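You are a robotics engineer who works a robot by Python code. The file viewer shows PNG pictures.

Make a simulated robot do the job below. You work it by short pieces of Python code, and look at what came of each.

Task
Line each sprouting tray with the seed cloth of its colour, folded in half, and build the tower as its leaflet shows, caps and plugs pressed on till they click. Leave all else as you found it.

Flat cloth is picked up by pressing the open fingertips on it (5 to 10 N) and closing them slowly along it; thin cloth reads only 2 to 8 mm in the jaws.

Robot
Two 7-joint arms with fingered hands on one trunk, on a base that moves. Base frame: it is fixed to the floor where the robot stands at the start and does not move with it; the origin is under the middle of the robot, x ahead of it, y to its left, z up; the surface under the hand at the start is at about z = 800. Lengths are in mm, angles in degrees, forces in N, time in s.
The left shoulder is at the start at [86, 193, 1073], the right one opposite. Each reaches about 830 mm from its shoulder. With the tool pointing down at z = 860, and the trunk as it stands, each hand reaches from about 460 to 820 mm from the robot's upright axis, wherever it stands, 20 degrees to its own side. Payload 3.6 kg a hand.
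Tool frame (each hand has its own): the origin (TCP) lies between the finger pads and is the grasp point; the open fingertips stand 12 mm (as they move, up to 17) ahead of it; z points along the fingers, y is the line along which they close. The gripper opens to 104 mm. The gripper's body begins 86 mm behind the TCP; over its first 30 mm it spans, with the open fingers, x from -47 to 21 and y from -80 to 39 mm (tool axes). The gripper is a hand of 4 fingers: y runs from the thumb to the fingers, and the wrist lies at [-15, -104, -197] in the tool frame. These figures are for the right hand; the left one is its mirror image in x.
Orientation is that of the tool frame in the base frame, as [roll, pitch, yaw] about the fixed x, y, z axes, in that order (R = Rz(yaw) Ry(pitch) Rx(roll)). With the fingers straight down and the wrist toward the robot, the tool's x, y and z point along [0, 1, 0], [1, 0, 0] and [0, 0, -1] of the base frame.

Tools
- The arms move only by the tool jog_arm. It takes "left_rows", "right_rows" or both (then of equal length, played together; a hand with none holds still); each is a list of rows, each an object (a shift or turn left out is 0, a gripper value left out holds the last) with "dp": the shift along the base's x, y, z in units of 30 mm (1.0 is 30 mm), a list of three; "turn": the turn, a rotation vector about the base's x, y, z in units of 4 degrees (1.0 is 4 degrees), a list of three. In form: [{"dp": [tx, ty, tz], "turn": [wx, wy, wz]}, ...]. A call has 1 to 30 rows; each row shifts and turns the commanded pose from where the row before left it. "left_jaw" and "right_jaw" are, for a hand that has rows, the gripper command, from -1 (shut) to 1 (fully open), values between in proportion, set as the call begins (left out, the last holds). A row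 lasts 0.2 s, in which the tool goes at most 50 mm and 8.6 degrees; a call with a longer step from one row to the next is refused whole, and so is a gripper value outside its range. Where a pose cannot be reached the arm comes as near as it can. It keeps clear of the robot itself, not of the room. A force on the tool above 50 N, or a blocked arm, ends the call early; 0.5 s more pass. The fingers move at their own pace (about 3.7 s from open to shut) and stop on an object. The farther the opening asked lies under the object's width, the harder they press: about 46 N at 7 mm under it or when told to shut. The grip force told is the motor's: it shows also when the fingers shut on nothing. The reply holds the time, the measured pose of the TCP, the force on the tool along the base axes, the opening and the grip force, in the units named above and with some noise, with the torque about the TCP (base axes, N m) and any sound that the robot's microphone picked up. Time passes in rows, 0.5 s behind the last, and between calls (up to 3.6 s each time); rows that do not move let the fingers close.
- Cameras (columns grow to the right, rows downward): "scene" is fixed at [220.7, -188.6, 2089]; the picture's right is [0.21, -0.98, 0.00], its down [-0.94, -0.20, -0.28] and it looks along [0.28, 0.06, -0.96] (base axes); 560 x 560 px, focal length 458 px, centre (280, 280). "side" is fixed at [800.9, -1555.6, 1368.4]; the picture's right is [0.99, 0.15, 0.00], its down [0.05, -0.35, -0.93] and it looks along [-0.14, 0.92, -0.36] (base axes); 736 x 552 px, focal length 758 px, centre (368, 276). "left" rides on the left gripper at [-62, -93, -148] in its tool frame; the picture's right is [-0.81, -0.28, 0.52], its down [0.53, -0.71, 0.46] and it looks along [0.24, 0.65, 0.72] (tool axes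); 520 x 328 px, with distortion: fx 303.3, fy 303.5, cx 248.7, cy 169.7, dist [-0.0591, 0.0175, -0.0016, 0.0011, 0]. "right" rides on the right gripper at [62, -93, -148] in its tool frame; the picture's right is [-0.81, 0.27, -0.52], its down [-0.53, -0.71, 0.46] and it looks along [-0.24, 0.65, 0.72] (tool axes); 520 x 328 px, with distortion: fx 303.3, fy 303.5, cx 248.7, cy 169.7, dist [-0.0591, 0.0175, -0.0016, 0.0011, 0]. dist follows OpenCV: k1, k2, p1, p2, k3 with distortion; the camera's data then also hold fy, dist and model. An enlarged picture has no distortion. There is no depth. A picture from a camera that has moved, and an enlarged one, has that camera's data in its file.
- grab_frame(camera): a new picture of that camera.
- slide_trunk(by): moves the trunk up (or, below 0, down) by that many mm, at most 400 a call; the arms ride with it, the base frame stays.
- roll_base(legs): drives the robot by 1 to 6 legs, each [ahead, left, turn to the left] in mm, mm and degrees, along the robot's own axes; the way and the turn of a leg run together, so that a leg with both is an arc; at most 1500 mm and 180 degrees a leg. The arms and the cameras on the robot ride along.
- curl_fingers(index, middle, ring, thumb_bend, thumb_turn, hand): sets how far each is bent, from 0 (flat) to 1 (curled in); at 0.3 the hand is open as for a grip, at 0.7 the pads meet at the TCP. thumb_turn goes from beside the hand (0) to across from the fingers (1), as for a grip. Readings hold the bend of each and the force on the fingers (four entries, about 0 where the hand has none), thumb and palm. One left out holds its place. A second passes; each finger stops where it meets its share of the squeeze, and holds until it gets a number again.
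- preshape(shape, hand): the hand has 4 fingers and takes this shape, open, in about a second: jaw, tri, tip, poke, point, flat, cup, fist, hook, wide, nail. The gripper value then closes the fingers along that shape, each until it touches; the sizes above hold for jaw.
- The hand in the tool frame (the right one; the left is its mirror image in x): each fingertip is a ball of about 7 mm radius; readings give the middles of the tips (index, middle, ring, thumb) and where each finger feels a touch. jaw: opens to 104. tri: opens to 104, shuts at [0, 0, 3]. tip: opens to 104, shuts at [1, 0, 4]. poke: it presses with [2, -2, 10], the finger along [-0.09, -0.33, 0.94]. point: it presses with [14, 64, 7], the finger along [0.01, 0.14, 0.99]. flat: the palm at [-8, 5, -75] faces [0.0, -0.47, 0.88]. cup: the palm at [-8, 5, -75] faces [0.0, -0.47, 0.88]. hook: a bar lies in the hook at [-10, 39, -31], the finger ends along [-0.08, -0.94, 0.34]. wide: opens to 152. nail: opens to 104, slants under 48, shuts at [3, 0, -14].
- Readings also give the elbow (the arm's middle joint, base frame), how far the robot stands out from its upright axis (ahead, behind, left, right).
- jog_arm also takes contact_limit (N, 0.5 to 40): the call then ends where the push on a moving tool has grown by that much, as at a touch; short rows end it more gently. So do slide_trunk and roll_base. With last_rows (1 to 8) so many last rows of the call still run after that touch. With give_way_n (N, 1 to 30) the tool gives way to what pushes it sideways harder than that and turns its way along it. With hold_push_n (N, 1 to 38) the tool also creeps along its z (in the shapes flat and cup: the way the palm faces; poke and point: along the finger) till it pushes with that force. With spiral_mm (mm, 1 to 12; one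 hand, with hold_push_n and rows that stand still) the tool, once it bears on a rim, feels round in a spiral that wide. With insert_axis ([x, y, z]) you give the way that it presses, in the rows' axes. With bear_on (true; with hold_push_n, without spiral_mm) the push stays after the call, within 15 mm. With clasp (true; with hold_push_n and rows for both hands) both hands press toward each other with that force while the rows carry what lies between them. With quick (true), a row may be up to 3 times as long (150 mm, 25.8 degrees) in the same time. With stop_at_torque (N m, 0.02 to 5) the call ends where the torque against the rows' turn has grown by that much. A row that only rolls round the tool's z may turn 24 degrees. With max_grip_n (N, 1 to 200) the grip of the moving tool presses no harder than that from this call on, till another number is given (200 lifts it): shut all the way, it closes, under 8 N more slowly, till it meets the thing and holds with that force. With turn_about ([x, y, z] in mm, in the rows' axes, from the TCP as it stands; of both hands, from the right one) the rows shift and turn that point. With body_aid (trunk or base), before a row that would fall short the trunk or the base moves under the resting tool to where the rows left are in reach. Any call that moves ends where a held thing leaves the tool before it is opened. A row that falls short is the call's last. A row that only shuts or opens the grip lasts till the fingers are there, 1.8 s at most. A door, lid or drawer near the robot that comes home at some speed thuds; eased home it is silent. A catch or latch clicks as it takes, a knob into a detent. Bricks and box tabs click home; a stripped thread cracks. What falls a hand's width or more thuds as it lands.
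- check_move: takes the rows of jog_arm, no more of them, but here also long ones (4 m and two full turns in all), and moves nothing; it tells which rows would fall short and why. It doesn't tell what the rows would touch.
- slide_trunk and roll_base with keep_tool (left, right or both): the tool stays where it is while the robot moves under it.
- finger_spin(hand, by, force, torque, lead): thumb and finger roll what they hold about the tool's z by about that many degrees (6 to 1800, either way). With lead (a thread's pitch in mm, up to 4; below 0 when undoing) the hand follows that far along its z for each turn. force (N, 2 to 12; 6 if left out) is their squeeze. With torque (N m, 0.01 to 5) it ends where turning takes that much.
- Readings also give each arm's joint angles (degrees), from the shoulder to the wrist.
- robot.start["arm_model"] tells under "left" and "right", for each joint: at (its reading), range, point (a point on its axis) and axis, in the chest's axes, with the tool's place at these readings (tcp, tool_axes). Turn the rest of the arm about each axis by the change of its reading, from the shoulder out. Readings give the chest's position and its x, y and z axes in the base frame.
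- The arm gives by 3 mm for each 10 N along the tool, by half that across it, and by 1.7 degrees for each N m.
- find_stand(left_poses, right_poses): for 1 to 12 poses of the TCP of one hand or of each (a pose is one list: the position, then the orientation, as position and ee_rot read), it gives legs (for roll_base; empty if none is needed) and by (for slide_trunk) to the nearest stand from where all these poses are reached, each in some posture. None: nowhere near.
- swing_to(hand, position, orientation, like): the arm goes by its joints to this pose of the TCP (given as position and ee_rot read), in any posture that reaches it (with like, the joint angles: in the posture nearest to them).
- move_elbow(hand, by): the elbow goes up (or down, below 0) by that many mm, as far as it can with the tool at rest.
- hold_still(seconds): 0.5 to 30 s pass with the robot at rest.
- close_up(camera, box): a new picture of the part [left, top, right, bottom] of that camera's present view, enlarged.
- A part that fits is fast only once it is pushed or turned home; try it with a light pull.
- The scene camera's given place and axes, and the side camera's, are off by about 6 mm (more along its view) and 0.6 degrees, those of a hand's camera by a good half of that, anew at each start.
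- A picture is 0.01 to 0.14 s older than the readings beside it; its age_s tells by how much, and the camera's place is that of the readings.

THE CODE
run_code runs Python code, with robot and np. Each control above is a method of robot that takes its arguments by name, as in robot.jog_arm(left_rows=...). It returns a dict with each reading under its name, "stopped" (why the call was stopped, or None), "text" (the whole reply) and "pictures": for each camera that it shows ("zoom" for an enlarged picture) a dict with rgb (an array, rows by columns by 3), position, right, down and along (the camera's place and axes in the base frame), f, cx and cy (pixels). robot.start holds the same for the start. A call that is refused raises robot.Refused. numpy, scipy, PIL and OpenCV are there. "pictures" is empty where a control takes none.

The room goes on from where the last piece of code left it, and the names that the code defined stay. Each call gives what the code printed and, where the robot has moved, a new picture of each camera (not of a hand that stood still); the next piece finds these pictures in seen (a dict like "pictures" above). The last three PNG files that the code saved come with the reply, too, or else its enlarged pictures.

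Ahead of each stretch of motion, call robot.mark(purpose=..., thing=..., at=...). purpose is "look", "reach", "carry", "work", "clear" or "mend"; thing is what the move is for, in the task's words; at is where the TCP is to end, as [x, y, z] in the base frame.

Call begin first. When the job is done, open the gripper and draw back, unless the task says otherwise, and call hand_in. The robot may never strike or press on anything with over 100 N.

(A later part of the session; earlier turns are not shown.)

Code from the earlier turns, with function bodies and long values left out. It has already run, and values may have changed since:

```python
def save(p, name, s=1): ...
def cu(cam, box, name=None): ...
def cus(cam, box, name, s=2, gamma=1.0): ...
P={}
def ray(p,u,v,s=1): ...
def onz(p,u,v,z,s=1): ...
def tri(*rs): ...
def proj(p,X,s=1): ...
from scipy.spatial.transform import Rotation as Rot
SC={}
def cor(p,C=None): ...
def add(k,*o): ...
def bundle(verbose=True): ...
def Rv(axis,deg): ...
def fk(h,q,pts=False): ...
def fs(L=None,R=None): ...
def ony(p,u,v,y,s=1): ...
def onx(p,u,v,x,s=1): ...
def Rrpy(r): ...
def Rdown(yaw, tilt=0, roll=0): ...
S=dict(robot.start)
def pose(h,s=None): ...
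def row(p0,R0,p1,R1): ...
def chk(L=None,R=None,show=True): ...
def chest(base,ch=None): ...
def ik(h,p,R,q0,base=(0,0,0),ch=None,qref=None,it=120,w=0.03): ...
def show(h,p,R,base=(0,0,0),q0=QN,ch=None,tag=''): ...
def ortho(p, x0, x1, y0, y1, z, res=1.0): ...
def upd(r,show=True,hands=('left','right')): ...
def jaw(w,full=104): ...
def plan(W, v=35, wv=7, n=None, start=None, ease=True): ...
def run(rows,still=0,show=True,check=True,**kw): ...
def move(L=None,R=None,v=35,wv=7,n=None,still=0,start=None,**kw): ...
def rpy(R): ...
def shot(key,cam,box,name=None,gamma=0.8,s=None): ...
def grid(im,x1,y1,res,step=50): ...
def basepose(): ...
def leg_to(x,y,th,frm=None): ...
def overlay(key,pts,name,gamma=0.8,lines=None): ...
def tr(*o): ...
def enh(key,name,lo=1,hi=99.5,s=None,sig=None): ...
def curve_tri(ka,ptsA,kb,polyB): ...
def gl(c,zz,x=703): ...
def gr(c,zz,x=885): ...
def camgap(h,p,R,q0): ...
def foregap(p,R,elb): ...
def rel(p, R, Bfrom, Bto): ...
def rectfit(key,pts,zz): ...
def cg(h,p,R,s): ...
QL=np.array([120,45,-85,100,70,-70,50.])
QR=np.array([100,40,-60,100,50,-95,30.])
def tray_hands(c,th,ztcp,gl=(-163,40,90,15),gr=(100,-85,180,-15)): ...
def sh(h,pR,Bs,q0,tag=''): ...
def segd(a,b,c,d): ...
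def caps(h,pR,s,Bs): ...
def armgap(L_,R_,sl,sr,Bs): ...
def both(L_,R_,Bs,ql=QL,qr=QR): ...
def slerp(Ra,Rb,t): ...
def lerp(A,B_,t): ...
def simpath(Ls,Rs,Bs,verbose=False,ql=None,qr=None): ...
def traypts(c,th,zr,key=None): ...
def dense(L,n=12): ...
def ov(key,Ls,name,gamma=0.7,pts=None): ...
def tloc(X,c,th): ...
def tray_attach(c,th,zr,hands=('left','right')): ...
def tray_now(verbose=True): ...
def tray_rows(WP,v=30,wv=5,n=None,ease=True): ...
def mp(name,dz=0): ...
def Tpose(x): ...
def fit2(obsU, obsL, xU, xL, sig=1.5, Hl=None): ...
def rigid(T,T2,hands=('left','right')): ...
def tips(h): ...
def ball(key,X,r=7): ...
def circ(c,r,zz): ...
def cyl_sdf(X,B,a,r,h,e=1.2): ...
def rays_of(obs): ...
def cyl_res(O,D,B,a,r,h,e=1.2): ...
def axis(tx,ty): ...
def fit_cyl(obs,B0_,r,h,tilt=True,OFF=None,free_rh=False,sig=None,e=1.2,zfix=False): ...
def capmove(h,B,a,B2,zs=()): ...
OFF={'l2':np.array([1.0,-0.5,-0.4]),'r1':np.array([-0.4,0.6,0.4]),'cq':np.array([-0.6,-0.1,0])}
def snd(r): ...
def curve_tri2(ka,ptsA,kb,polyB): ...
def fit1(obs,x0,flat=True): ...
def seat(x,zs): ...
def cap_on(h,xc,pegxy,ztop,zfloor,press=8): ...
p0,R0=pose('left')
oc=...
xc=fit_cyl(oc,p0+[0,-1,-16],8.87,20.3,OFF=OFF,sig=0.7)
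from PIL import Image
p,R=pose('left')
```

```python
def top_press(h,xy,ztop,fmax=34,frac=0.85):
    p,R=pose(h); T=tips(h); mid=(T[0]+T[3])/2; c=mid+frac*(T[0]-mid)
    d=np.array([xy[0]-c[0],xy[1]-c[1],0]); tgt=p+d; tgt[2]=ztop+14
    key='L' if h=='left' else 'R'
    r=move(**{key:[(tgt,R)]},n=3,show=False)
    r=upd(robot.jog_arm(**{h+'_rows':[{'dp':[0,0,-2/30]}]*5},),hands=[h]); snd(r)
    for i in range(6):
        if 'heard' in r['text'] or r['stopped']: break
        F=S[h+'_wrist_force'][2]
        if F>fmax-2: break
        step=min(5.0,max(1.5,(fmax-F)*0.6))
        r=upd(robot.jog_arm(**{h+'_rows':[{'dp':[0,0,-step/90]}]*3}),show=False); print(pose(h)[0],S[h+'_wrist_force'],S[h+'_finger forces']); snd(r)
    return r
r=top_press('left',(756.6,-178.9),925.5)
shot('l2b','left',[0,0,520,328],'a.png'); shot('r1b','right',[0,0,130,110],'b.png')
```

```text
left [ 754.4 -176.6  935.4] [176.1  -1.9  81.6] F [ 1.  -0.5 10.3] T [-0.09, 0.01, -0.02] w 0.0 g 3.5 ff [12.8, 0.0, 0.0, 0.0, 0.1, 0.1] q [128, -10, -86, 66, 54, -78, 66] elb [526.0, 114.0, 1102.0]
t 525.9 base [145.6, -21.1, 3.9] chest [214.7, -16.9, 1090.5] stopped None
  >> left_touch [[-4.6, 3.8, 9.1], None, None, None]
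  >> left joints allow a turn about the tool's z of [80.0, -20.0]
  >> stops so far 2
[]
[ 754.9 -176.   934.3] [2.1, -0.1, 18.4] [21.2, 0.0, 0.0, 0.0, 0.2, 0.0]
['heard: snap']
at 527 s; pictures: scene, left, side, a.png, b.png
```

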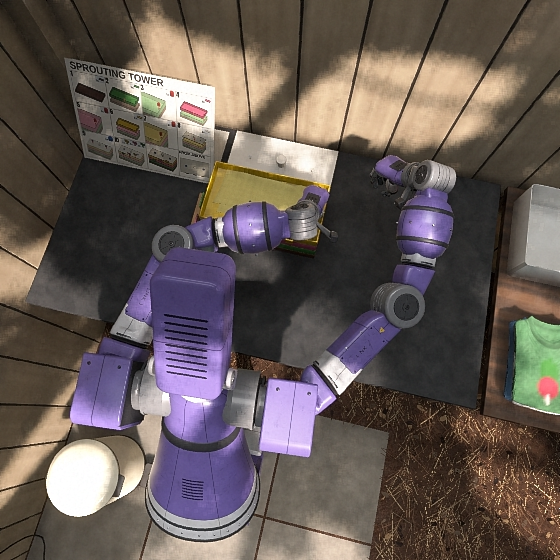

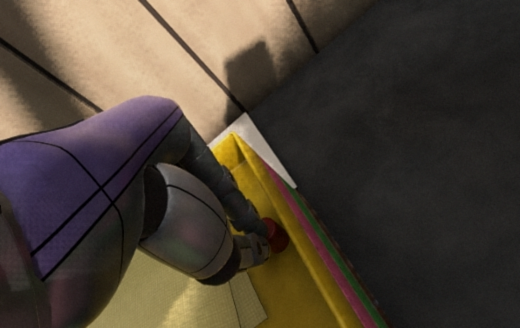

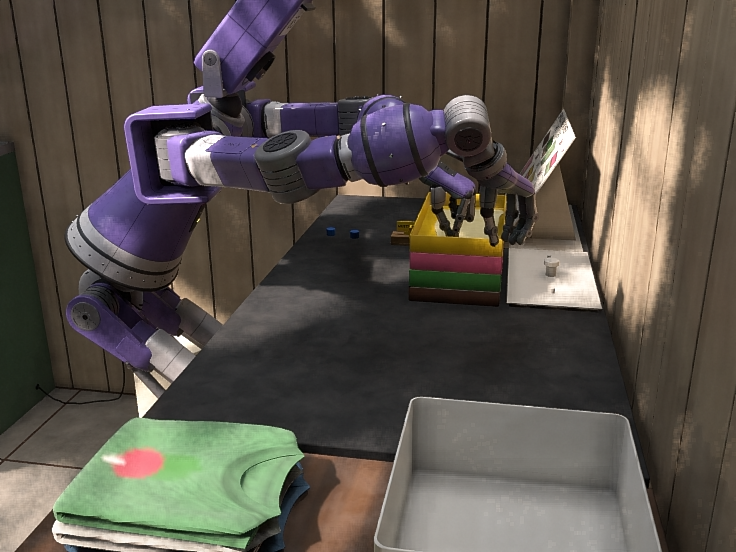

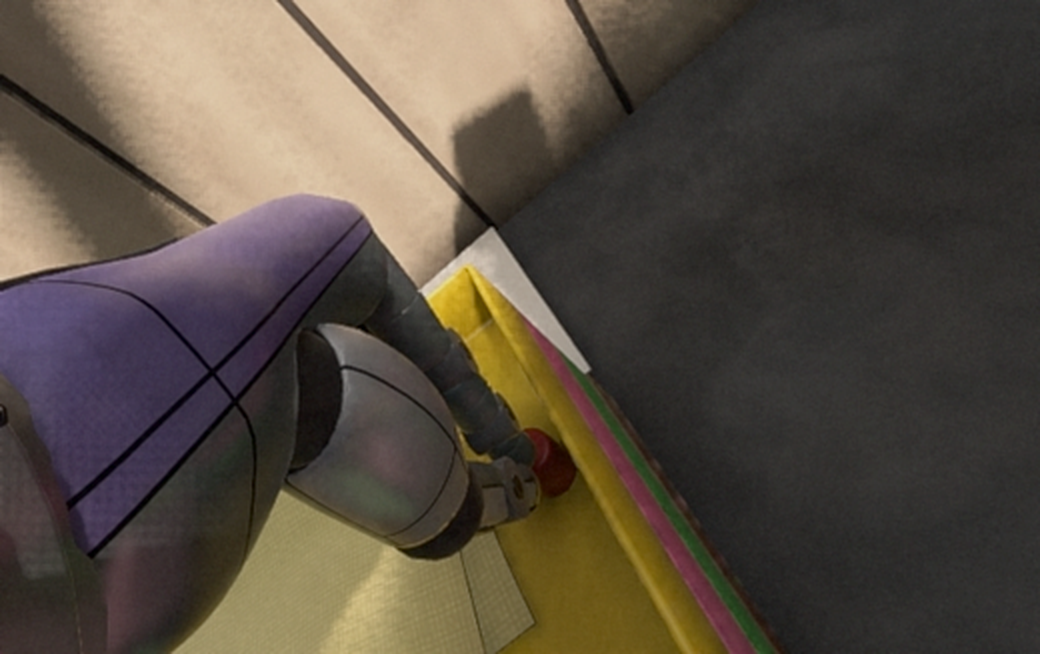

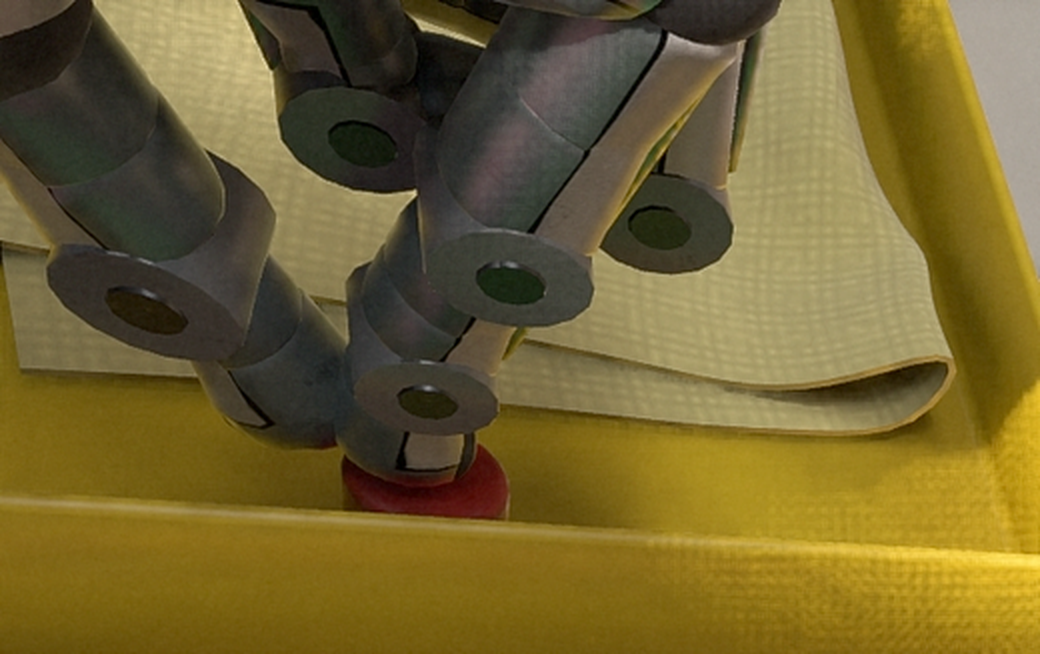

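```python
shot('kn','right',[140,10,240,80],'a.png')
print(S['trunk travel left (down, up)'],S['chest position'],S['chest axes'])
def ee(p,R): return list(map(float,p))+list(map(float,Rot.from_matrix(R).as_euler('xyz',degrees=True)))
for yaw in (105,120,135):
    r=robot.find_stand(right_poses=[ee([950,-39,832],Rdown(yaw)),ee([950,-39,985],Rdown(yaw)),ee([761,-33,985],Rdown(yaw))]); print(yaw,r['text'])
```

```text
[-309.0, 227.0] [214.2, -16.7, 1090.5] [[0.83, 0.0534, -0.5552], [-0.0645, 0.9979, -0.0004], [0.554, 0.0361, 0.8317]]
105 legs: [[150.0, 75.0, 0.0], [0.0, 0.0, 15.0]]
by: 0.0
120 legs: [[150.0, 75.0, 0.0], [0.0, 0.0, 15.0]]
by: 0.0
135 legs: [[150.0, 75.0, 0.0], [0.0, 0.0, 15.0]]
by: 0.0
at 527 s; pictures: scene, side, a.png
```

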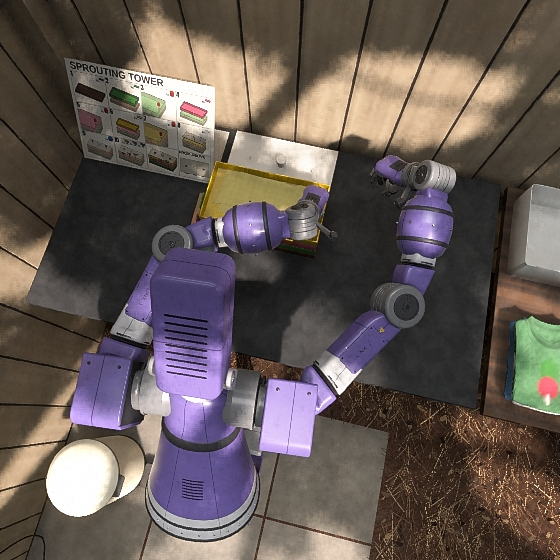

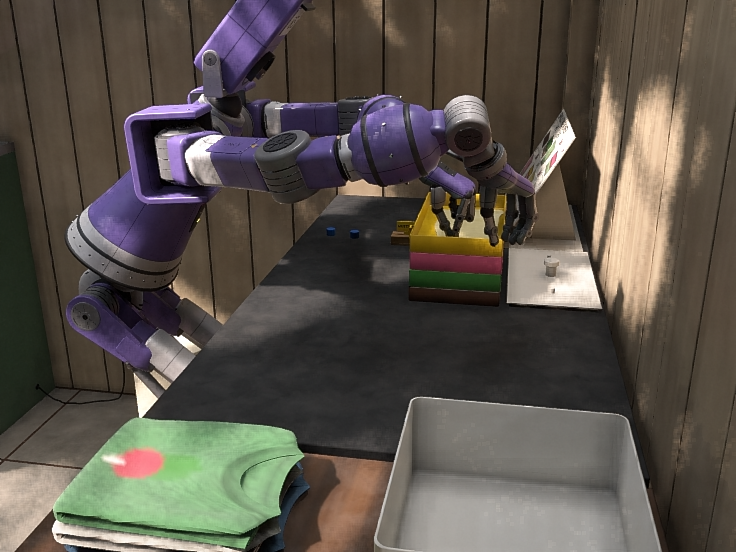

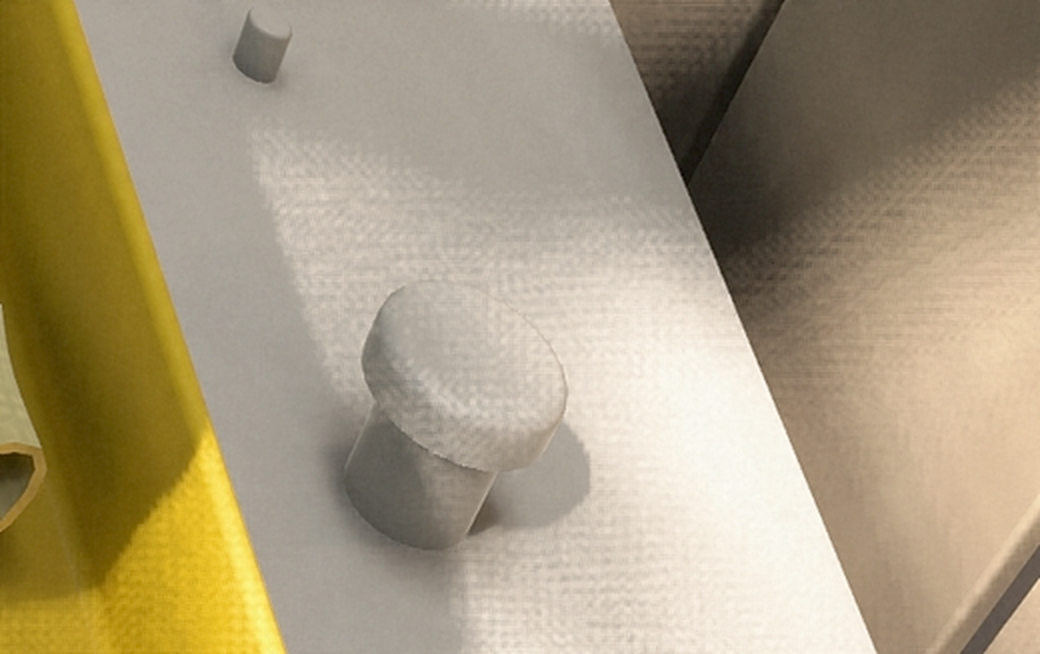

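```python
print(QL,QR,S['right_joint angles'])
for Bs in ((220,-10,8),(240,0,10),(260,0,10),(240,-10,4)):
  print('--',Bs)
  for yaw in (110,130,150):
    for p in ([950,-39,832],[950,-39,985],[761,-33,962]):
        sh('right',(np.array(p,float),Rdown(yaw)),Bs,np.array(S['right_joint angles']),str(yaw))
```

```text
[120.  45. -85. 100.  70. -70.  50.] [100.  40. -60. 100.  50. -95.  30.] [126.9, 44.5, -69.8, 42.8, 100.1, -79.9, -43.6]
-- (220, -10, 8)
110 r [950. -39. 832.] q [108, 27, -68, 66, 56, -63, 26] err 0.0 marg 50 d 536 elb [628, -264, 1003] cam (-29, 87)
110 r [950. -39. 985.] q [125, 25, -68, 62, 66, -76, 22] err 0.0 marg 39 d 545 elb [638, -254, 1089] cam (-16, 91)
110 r [761. -33. 962.] q [125, 45, -75, 117, 66, -85, 59] err 0.0 marg 27 d 363 elb [598, -354, 1085] cam (-55, 74)
130 r [950. -39. 832.] q [109, 26, -66, 58, 72, -60, -5] err 0.0 marg 49 d 554 elb [630, -262, 1006] cam (7, 92)
130 r [950. -39. 985.] q [125, 24, -65, 53, 78, -74, -5] err 0.0 marg 41 d 563 elb [639, -249, 1088] cam (20, 90)
130 r [761. -33. 962.] q [120, 48, -69, 114, 75, -77, 34] err 0.0 marg 30 d 377 elb [590, -367, 1067] cam (-28, 87)
150 r [950. -39. 832.] q [110, 20, -60, 41, 85, -66, -40] err 0.0 marg 39 d 582 elb [637, -230, 1014] cam (45, 80)
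150 r [950. -39. 985.] q [127, 17, -60, 34, 88, -79, -37] err 0.0 marg 32 d 591 elb [643, -213, 1101] cam (58, 72)
150 r [761. -33. 962.] q [118, 48, -65, 107, 87, -73, 7] err 0.0 marg 37 d 403 elb [589, -368, 1059] cam (6, 92)
-- (240, 0, 10)
110 r [950. -39. 832.] q [106, 35, -67, 76, 55, -65, 30] err 0.0 marg 50 d 508 elb [643, -282, 999] cam (-34, 85)
110 r [950. -39. 985.] q [124, 33, -69, 73, 67, -77, 27] err 0.0 marg 38 d 518 elb [656, -273, 1085] cam (-21, 90)
110 r [761. -33. 962.] q [125, 51, -74, 124, 68, -86, 61] err 0.0 marg 20 d 334 elb [613, -357, 1086] cam (-57, 72)
130 r [950. -39. 832.] q [106, 35, -66, 70, 71, -61, 1] err 0.0 marg 54 d 526 elb [644, -283, 1001] cam (1, 92)
130 r [950. -39. 985.] q [123, 33, -65, 66, 78, -75, 1] err 0.0 marg 40 d 536 elb [656, -271, 1081] cam (14, 91)
130 r [761. -33. 962.] q [120, 54, -67, 120, 76, -78, 36] err 0.0 marg 24 d 349 elb [602, -372, 1068] cam (-31, 86)
150 r [950. -39. 832.] q [107, 31, -62, 57, 86, -65, -32] err 0.0 marg 50 d 555 elb [651, -262, 1003] cam (38, 83)
150 r [950. -39. 985.] q [124, 29, -62, 52, 90, -79, -28] err 0.0 marg 36 d 564 elb [662, -250, 1085] cam (50, 77)
150 r [761. -33. 962.] q [117, 54, -64, 114, 88, -73, 9] err 0.0 marg 30 d 376 elb [600, -374, 1059] cam (2, 92)
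-- (260, 0, 10)
110 r [950. -39. 832.] q [105, 37, -68, 83, 54, -67, 34] err 0.0 marg 48 d 488 elb [657, -296, 997] cam (-38, 84)
110 r [950. -39. 985.] q [124, 36, -70, 80, 67, -79, 31] err 0.0 marg 36 d 498 elb [671, -287, 1084] cam (-25, 88)
110 r [761. -33. 962.] q [126, 52, -74, 128, 68, -88, 65] err 0.0 marg 16 d 316 elb [630, -361, 1089] cam (-59, 70)
130 r [950. -39. 832.] q [105, 38, -66, 77, 69, -61, 5] err 0.0 marg 54 d 506 elb [656, -299, 998] cam (-4, 92)
130 r [950. -39. 985.] q [123, 36, -66, 73, 78, -75, 5] err 0.0 marg 40 d 516 elb [670, -288, 1078] cam (8, 92)
130 r [761. -33. 962.] q [120, 55, -67, 125, 76, -78, 39] err 0.0 marg 19 d 330 elb [618, -377, 1070] cam (-35, 85)
150 r [950. -39. 832.] q [106, 35, -63, 66, 85, -64, -27] err 0.0 marg 51 d 535 elb [663, -283, 999] cam (33, 86)
150 r [950. -39. 985.] q [123, 33, -63, 62, 90, -78, -23] err 0.0 marg 37 d 545 elb [676, -272, 1079] cam (45, 80)
150 r [761. -33. 962.] q [117, 56, -64, 119, 88, -73, 13] err 0.0 marg 25 d 357 elb [614, -381, 1060] cam (-2, 92)
-- (240, -10, 4)
110 r [950. -39. 832.] q [108, 23, -69, 68, 54, -64, 28] err 0.0 marg 46 d 530 elb [635, -272, 1001] cam (-31, 86)
110 r [950. -39. 985.] q [126, 21, -69, 64, 66, -76, 25] err 0.0 marg 39 d 540 elb [645, -263, 1090] cam (-19, 90)
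110 r [761. -33. 962.] q [126, 40, -76, 118, 66, -85, 61] err 0.0 marg 26 d 358 elb [608, -357, 1090] cam (-57, 72)
130 r [950. -39. 832.] q [109, 23, -67, 61, 71, -60, -3] err 0.0 marg 46 d 548 elb [636, -271, 1004] cam (4, 92)
130 r [950. -39. 985.] q [125, 21, -66, 56, 78, -74, -3] err 0.0 marg 41 d 557 elb [646, -260, 1088] cam (17, 90)
130 r [761. -33. 962.] q [121, 43, -70, 115, 74, -77, 36] err 0.0 marg 29 d 371 elb [599, -371, 1070] cam (-31, 86)
150 r [950. -39. 832.] q [110, 18, -62, 45, 85, -65, -36] err 0.0 marg 41 d 576 elb [643, -245, 1011] cam (42, 82)
150 r [950. -39. 985.] q [126, 15, -61, 39, 88, -78, -33] err 0.0 marg 37 d 585 elb [650, -230, 1097] cam (54, 74)
150 r [761. -33. 962.] q [118, 43, -66, 109, 87, -73, 9] err 0.0 marg 35 d 397 elb [598, -373, 1060] cam (3, 92)
at 527 s; pictures: none, as the robot has not moved
```

```python
B0=basepose(); B1=(228,-12,8)
Lp=(np.array([700,225,965.]),Rdown(72)); Rh=(np.array([945,-42,975.]),Rdown(120))
Lr=rel(*Lp,B0,B1); Rr=rel(*Rh,B0,B1); print(Lr[0],Rr[0])
pl,Rl=pose('left'); pr,Rr0=pose('right')
WL=[(pl+[0,0,35],Rl),(np.array([735,-90,990.]),Rdown(78)),(np.array([690,60,985.]),Rdown(72)),Lr]
WR=[(pr,Rr0),(pr+[5,10,3],Rdown(133)),(np.array([855,-245,982.]),Rdown(125)),Rr]
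ql,qr=simpath(WL,WR,B0)
def towerclear(h,pR,s,Bs,top=934):
    out={}
    for k,(a,b,rad) in caps(h,pR,s,Bs).items():
        m=1e9
        for t in np.linspace(0,1,15):
            X=np.array(a)+t*(np.array(b)-np.array(a)); d=np.maximum(np.maximum(np.array([668,-200,800])-X,X-np.array([853,135,top])),0)
            m=min(m,np.linalg.norm(d)-rad)
        out[k]=round(m)
    return out
for p in ([945,-42,975],[950,-39,900],[950,-39,832],[950,-39,985],[761,-33,962]):
    pR=(np.array(p,float),Rdown(120)); s=sh('right',pR,B1,qr); qr=s['q']; print('   ',towerclear('right',pR,s,B1))
sl=sh('left',Lp,B1,ql); print(armgap(Lp,pR,sl,s,B1))
chk(WL,WR)
```

```text
[633.34 181.65 965.  ] [ 858.62 -102.19  975.  ]
L [755.0, -176.0, 969.0] [131, -11, -82, 64, 56, -81, 63] e0 R [837.0, -335.0, 981.0] [124, 44, -59, 43, 92, -84, -43] e0 (99, 'cam', 'fore') elb [522, 111, 1112] [501, -387, 1088]
L [735.0, -90.0, 990.0] [132, 7, -79, 82, 64, -84, 59] e0 R [842.0, -325.0, 984.0] [123, 43, -57, 44, 89, -83, -39] e0 (184, 'cam', 'fore') elb [527, 206, 1121] [504, -383, 1085]
L [690.0, 60.0, 985.0] [128, 36, -74, 108, 70, -82, 50] e0 R [855.0, -245.0, 982.0] [121, 39, -58, 57, 82, -78, -17] e0 (263, 'palm', 'cam') elb [474, 356, 1099] [513, -369, 1074]
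L [633.0, 182.0, 965.0] [119, 62, -66, 122, 78, -77, 35] e0 R [859.0, -102.0, 975.0] [122, 27, -64, 65, 69, -75, 12] e0 (242, 'palm', 'cam') elb [372, 450, 1069] [542, -307, 1073]
 r [945. -42. 975.] q [122, 27, -64, 65, 69, -75, 12] err 0.0 marg 40 d 538 elb [644, -269, 1073] cam (-2, 92)
    {'up': 107, 'fore': 99, 'palm': 119, 'fing': 66, 'cam': 169}
 r [950. -39. 900.] q [114, 28, -64, 66, 65, -69, 13] err 0.0 marg 46 d 534 elb [640, -272, 1032] cam (-8, 92)
    {'up': 74, 'fore': 59, 'palm': 73, 'fing': 62, 'cam': 94}
 r [950. -39. 832.] q [106, 27, -63, 66, 60, -63, 12] err 0.0 marg 50 d 536 elb [633, -271, 995] cam (-12, 91)
    {'up': 50, 'fore': 16, 'palm': 30, 'fing': 62, 'cam': 26}
 r [950. -39. 985.] q [122, 25, -62, 62, 68, -76, 10] err 0.0 marg 39 d 545 elb [646, -259, 1078] cam (1, 92)
    {'up': 107, 'fore': 99, 'palm': 130, 'fing': 75, 'cam': 179}
 r [761. -33. 962.] q [122, 47, -70, 118, 70, -82, 48] err 0.0 marg 26 d 361 elb [601, -364, 1074] cam (-44, 81)
    {'up': 173, 'fore': 128, 'palm': 66, 'fing': -7, 'cam': 157}
 l [700. 225. 965.] q [118, 61, -65, 122, 78, -78, 35] err 0.0 marg 22 d 341 elb [421, 474, 1067] cam (-29, 87)
(188, 'cam', 'cam')
every row is in reach
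left fingertips at the last pose, as now bent (base frame): [[631.0, 179.0, 952.0], [632.0, 190.0, 1008.0], [636.0, 207.0, 1016.0], [623.0, 187.0, 953.0]]
right fingertips at the last pose, as now bent (base frame): [[870.0, -91.0, 970.0], [878.0, -106.0, 970.0], [885.0, -120.0, 974.0], [845.0, -109.0, 972.0]]
at 527 s; pictures: scene, side
```

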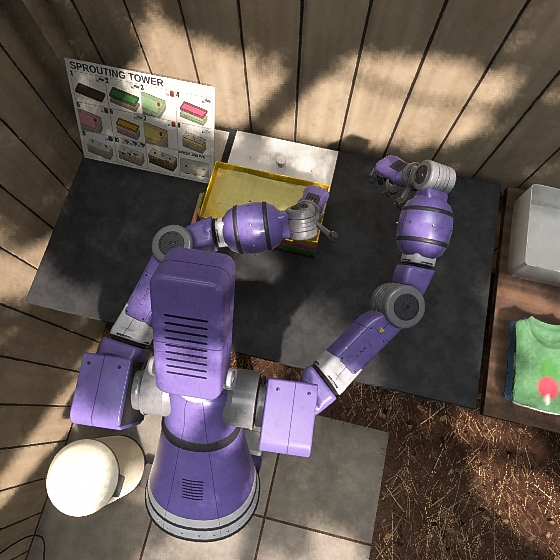

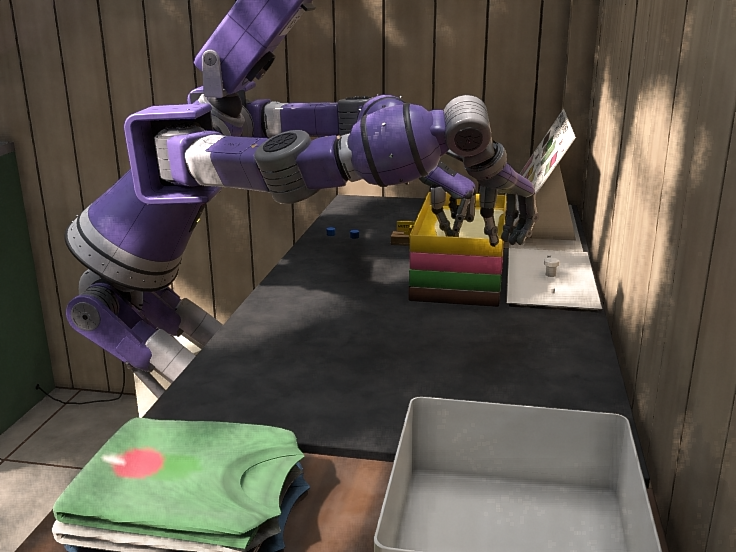

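```python
robot.mark(purpose='reach',thing='white lid knob (left hand draws back)',at=[950,-39,833])
up=np.array([0,0,10.])
WL2=[(p+up,R) for p,R in WL]
r=move(L=WL2,R=WR,v=38,right_jaw=jaw(56),left_jaw=jaw(30))
shot('ya','left',[0,0,520,328],'a.png')
r=upd(robot.roll_base(legs=[leg_to(*B1)]))
shot('yl','left',[0,0,520,328],'b.png'); shot('yr','right',[0,0,520,328],'c.png')
```

```text
left [632.3 182.3 964.8] [-179.3   -0.4   68.4] F [ 0.6  0.  -0.1] T [0.01, 0.08, -0.03] w 30.6 g 0.1 ff [0.0, 0.0, 0.0, 0.0, 0.1, 0.0] q [125, 63, -75, 123, 78, -74, 36] elb [368.0, 452.0, 1092.0]
right [ 859.  -102.3  974.2] [-179.8   -0.3  115.9] F [-0.5  0.4 -0.3] T [-0.05, -0.07, -0.05] w 53.8 g 0.0 ff [0.0, 0.0, 0.0, 0.0, 0.0, 0.1] q [128, 29, -80, 65, 80, -67, 14] elb [537.0, -317.0, 1108.0]
t 530.5 base [145.5, -21.1, 3.9] chest [215.0, -17.1, 1091.0] stopped None
  >> left joints allow a turn about the tool's z of [190.0, -160.0]
  >> right joints allow a turn about the tool's z of [90.0, -40.0]
  >> stops so far 2
left [699.8 224.6 964.9] [-179.3   -0.4   72.1] F [0.9 0.1 0.5] T [0.01, 0.15, -0.04] w 30.6 g 0.2 ff [0.0, 0.0, 0.0, 0.0, 0.1, 0.0] q [125, 63, -75, 123, 79, -74, 36] elb [416.0, 475.0, 1092.0]
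right [946.1 -42.6 974.1] [-179.8   -0.3  120.1] F [-0.3 -0.1  0.5] T [-0.02, -0.01, -0.01] w 53.8 g 0.1 ff [0.0, 0.1, 0.0, 0.0, 0.0, 0.0] q [128, 29, -80, 65, 80, -67, 14] elb [639.0, -280.0, 1108.0]
t 531.9 base [228.8, -17.0, 7.7] chest [297.6, -3.5, 1090.9] stopped None
  >> stops so far 2
at 532 s; pictures: scene, right, left, side, a.png, b.png, c.png
```

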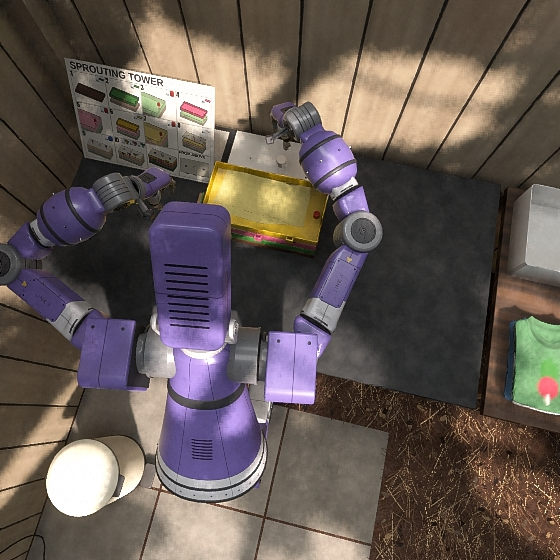

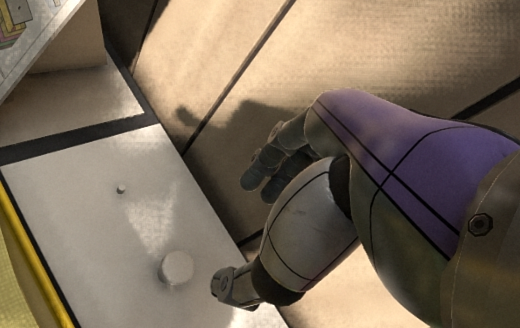

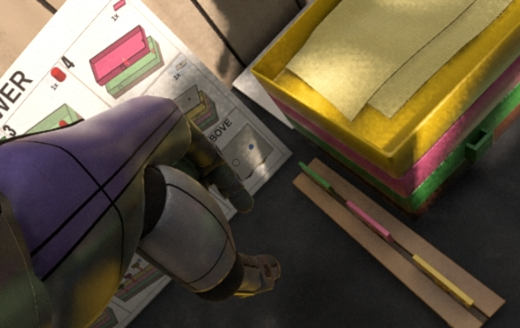

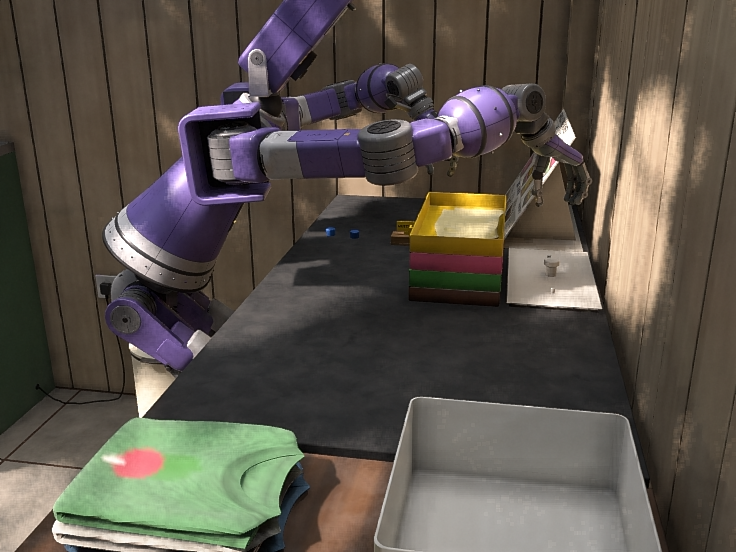

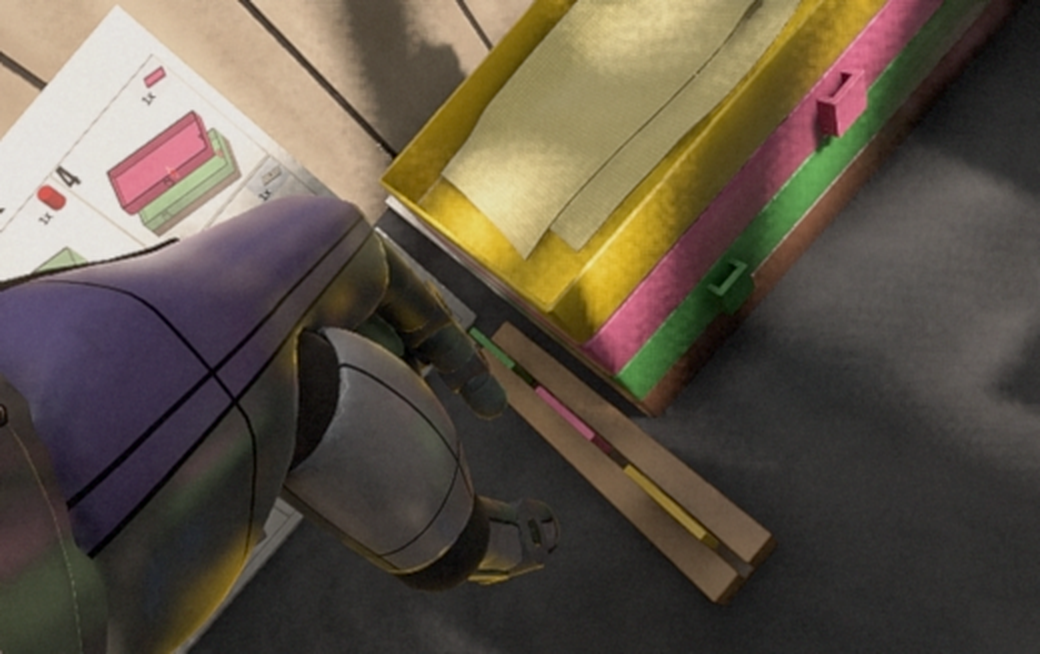

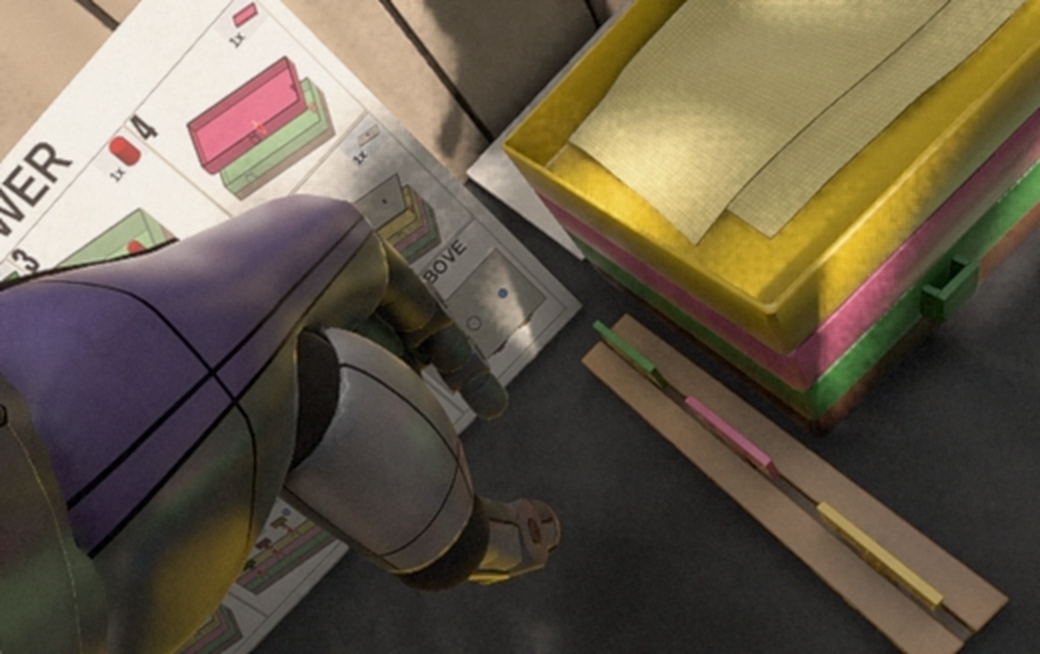

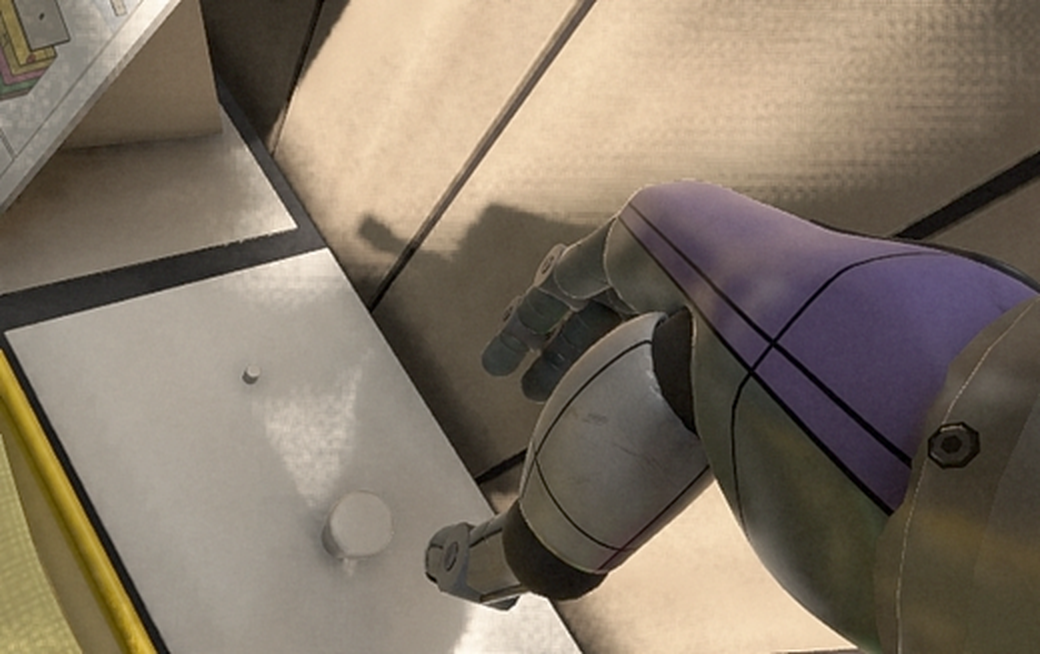

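```python
print(onz(cor(P['yr']),363,522,844,2), onz(cor(P['yr']),252,374,819.5,2), onz(cor(P['yr']),5,332,810.6,2), onz(cor(P['yr']),329,248,810.6,2))
print(onz(cor(P['kn']),470,365,844,2))
shot('yq','scene',[195,145,345,270],'a.png')
shot('lf','scene',[70,125,220,190],'b.png')
shot('lf2','left',[150,70,300,220],'c.png')
```

```text
[949.67 -39.58 844.  ] [951.41  58.69 819.5 ] [867.93 126.56 810.6 ] [1042.76  121.55  810.6 ]
[946.66 -43.18 844.  ]
at 532 s; pictures: a.png, b.png, c.png
```

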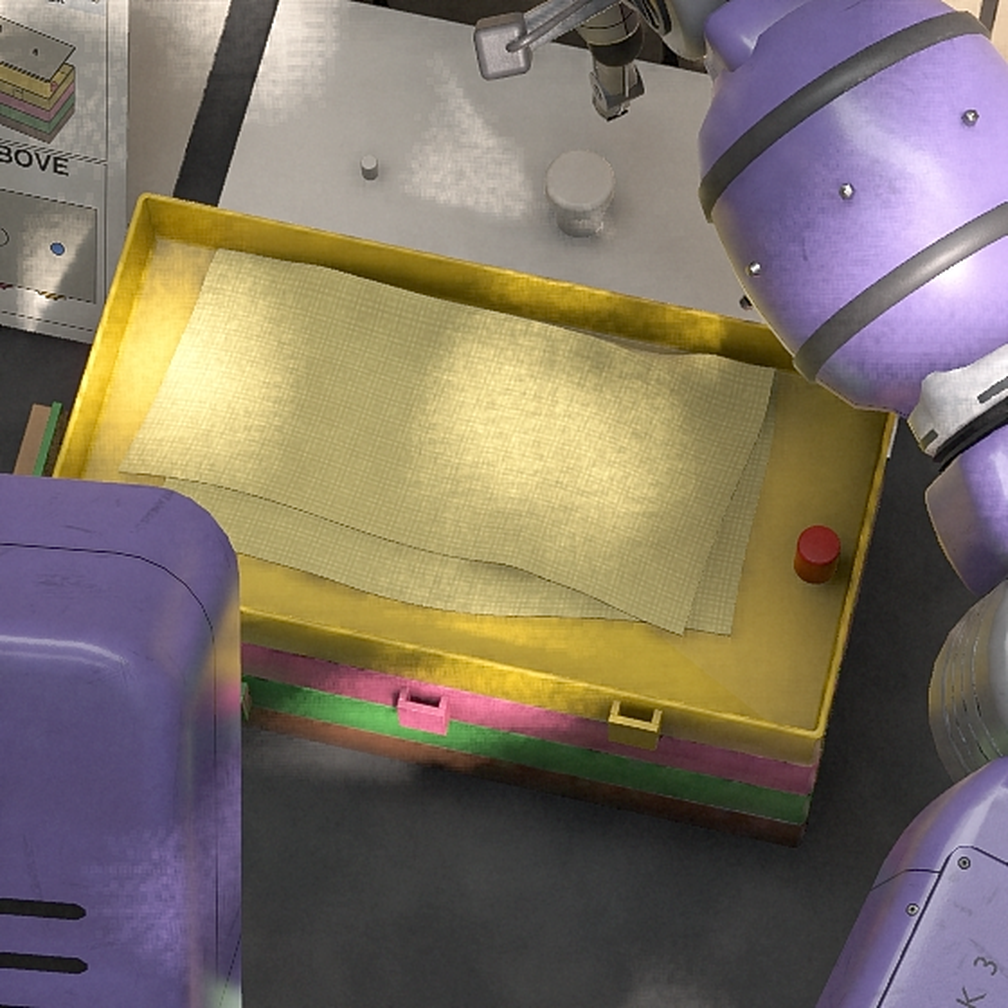

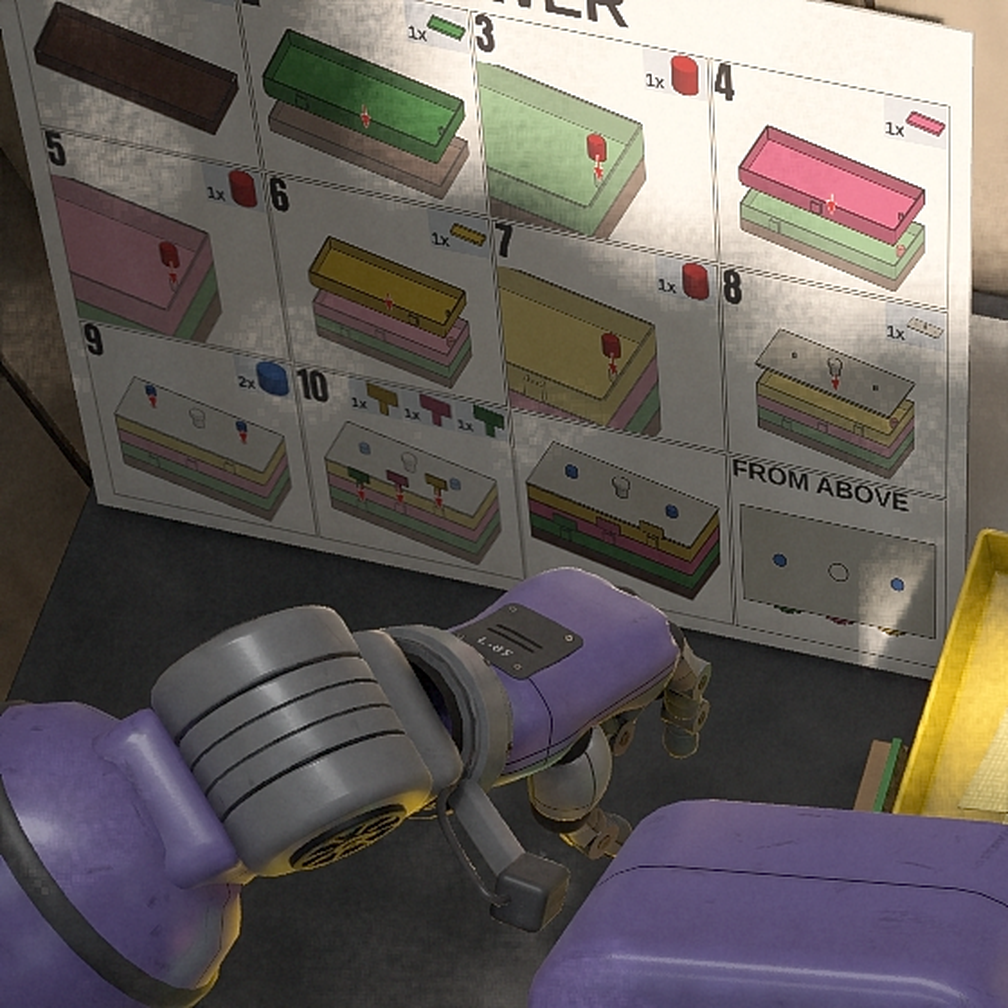

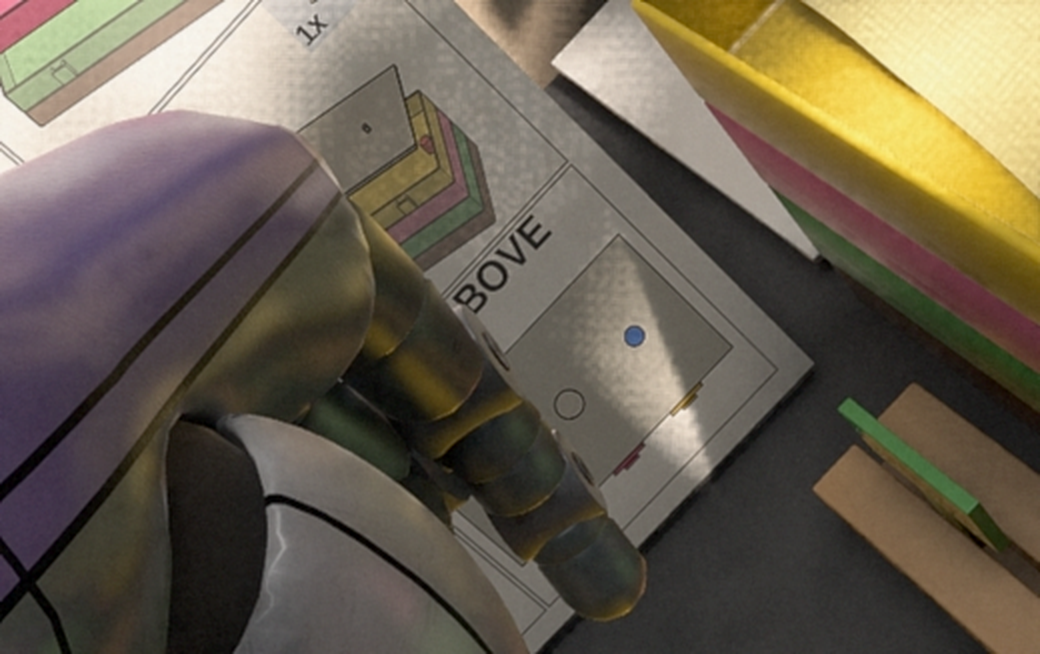

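```python
robot.mark(purpose='reach',thing='white lid knob',at=[948.7,-37.8,841])
Rg=Rdown(120)
r=move(R=[(np.array([948.7,-37.8,880.]),Rg),(np.array([948.7,-37.8,841.]),Rg)],v=22,right_jaw=jaw(44))
r=upd(robot.jog_arm(right_rows=[{'dp':[0,0,0]}]*4,right_jaw=jaw(10),max_grip_n=18),hands=['right'])
print(S['right_fingertips'])
shot('kr','right',[0,0,520,328],'a.png'); shot('ks','side',[480,170,620,320],'b.png')
```

```text
right [948.5 -37.9 840.8] [-179.9   -0.3  120.1] F [-0.4  0.3  0.3] T [-0.06, -0.04, -0.04] w 43.4 g 0.1 ff [0.1, 0.0, 0.0, 0.0, 0.1, 0.0] q [116, 30, -83, 67, 73, -55, 17] elb [639.0, -283.0, 1039.0]
t 534.2 base [229.2, -17.0, 7.7] chest [298.9, -3.5, 1084.2] stopped None
  >> right joints allow a turn about the tool's z of [90.0, -40.0]
  >> stops so far 2
right [948.4 -37.6 840.9] [-179.9   -0.3  120.1] F [-0.5  0.3  0. ] T [-0.05, -0.09, -0.03] w 24.3 g 12.8 ff [5.1, 5.3, 0.1, 0.1, 10.6, 0.0] q [116, 30, -83, 67, 73, -55, 17] elb [639.0, -283.0, 1039.0]
t 535.7 base [229.2, -17.0, 7.7] chest [298.9, -3.5, 1084.2] stopped None
  >> left_mean force [0.65, 0.11, 0.34]
  >> right_mean force [-0.16, 0.33, 0.4]
  >> right_touch [[3.6, 14.2, 4.2], [-10.8, 15.7, 5.1], None, [0.9, -15.4, 3.1]]
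  >> right joints allow a turn about the tool's z of [90.0, -40.0]
  >> stops so far 2
[[5.6, 18.0, 3.8], [-11.8, 18.9, 3.8], [-26.7, 11.8, -0.2], [-0.1, -20.5, 1.4]]
at 536 s; pictures: scene, right, side, a.png, b.png
```

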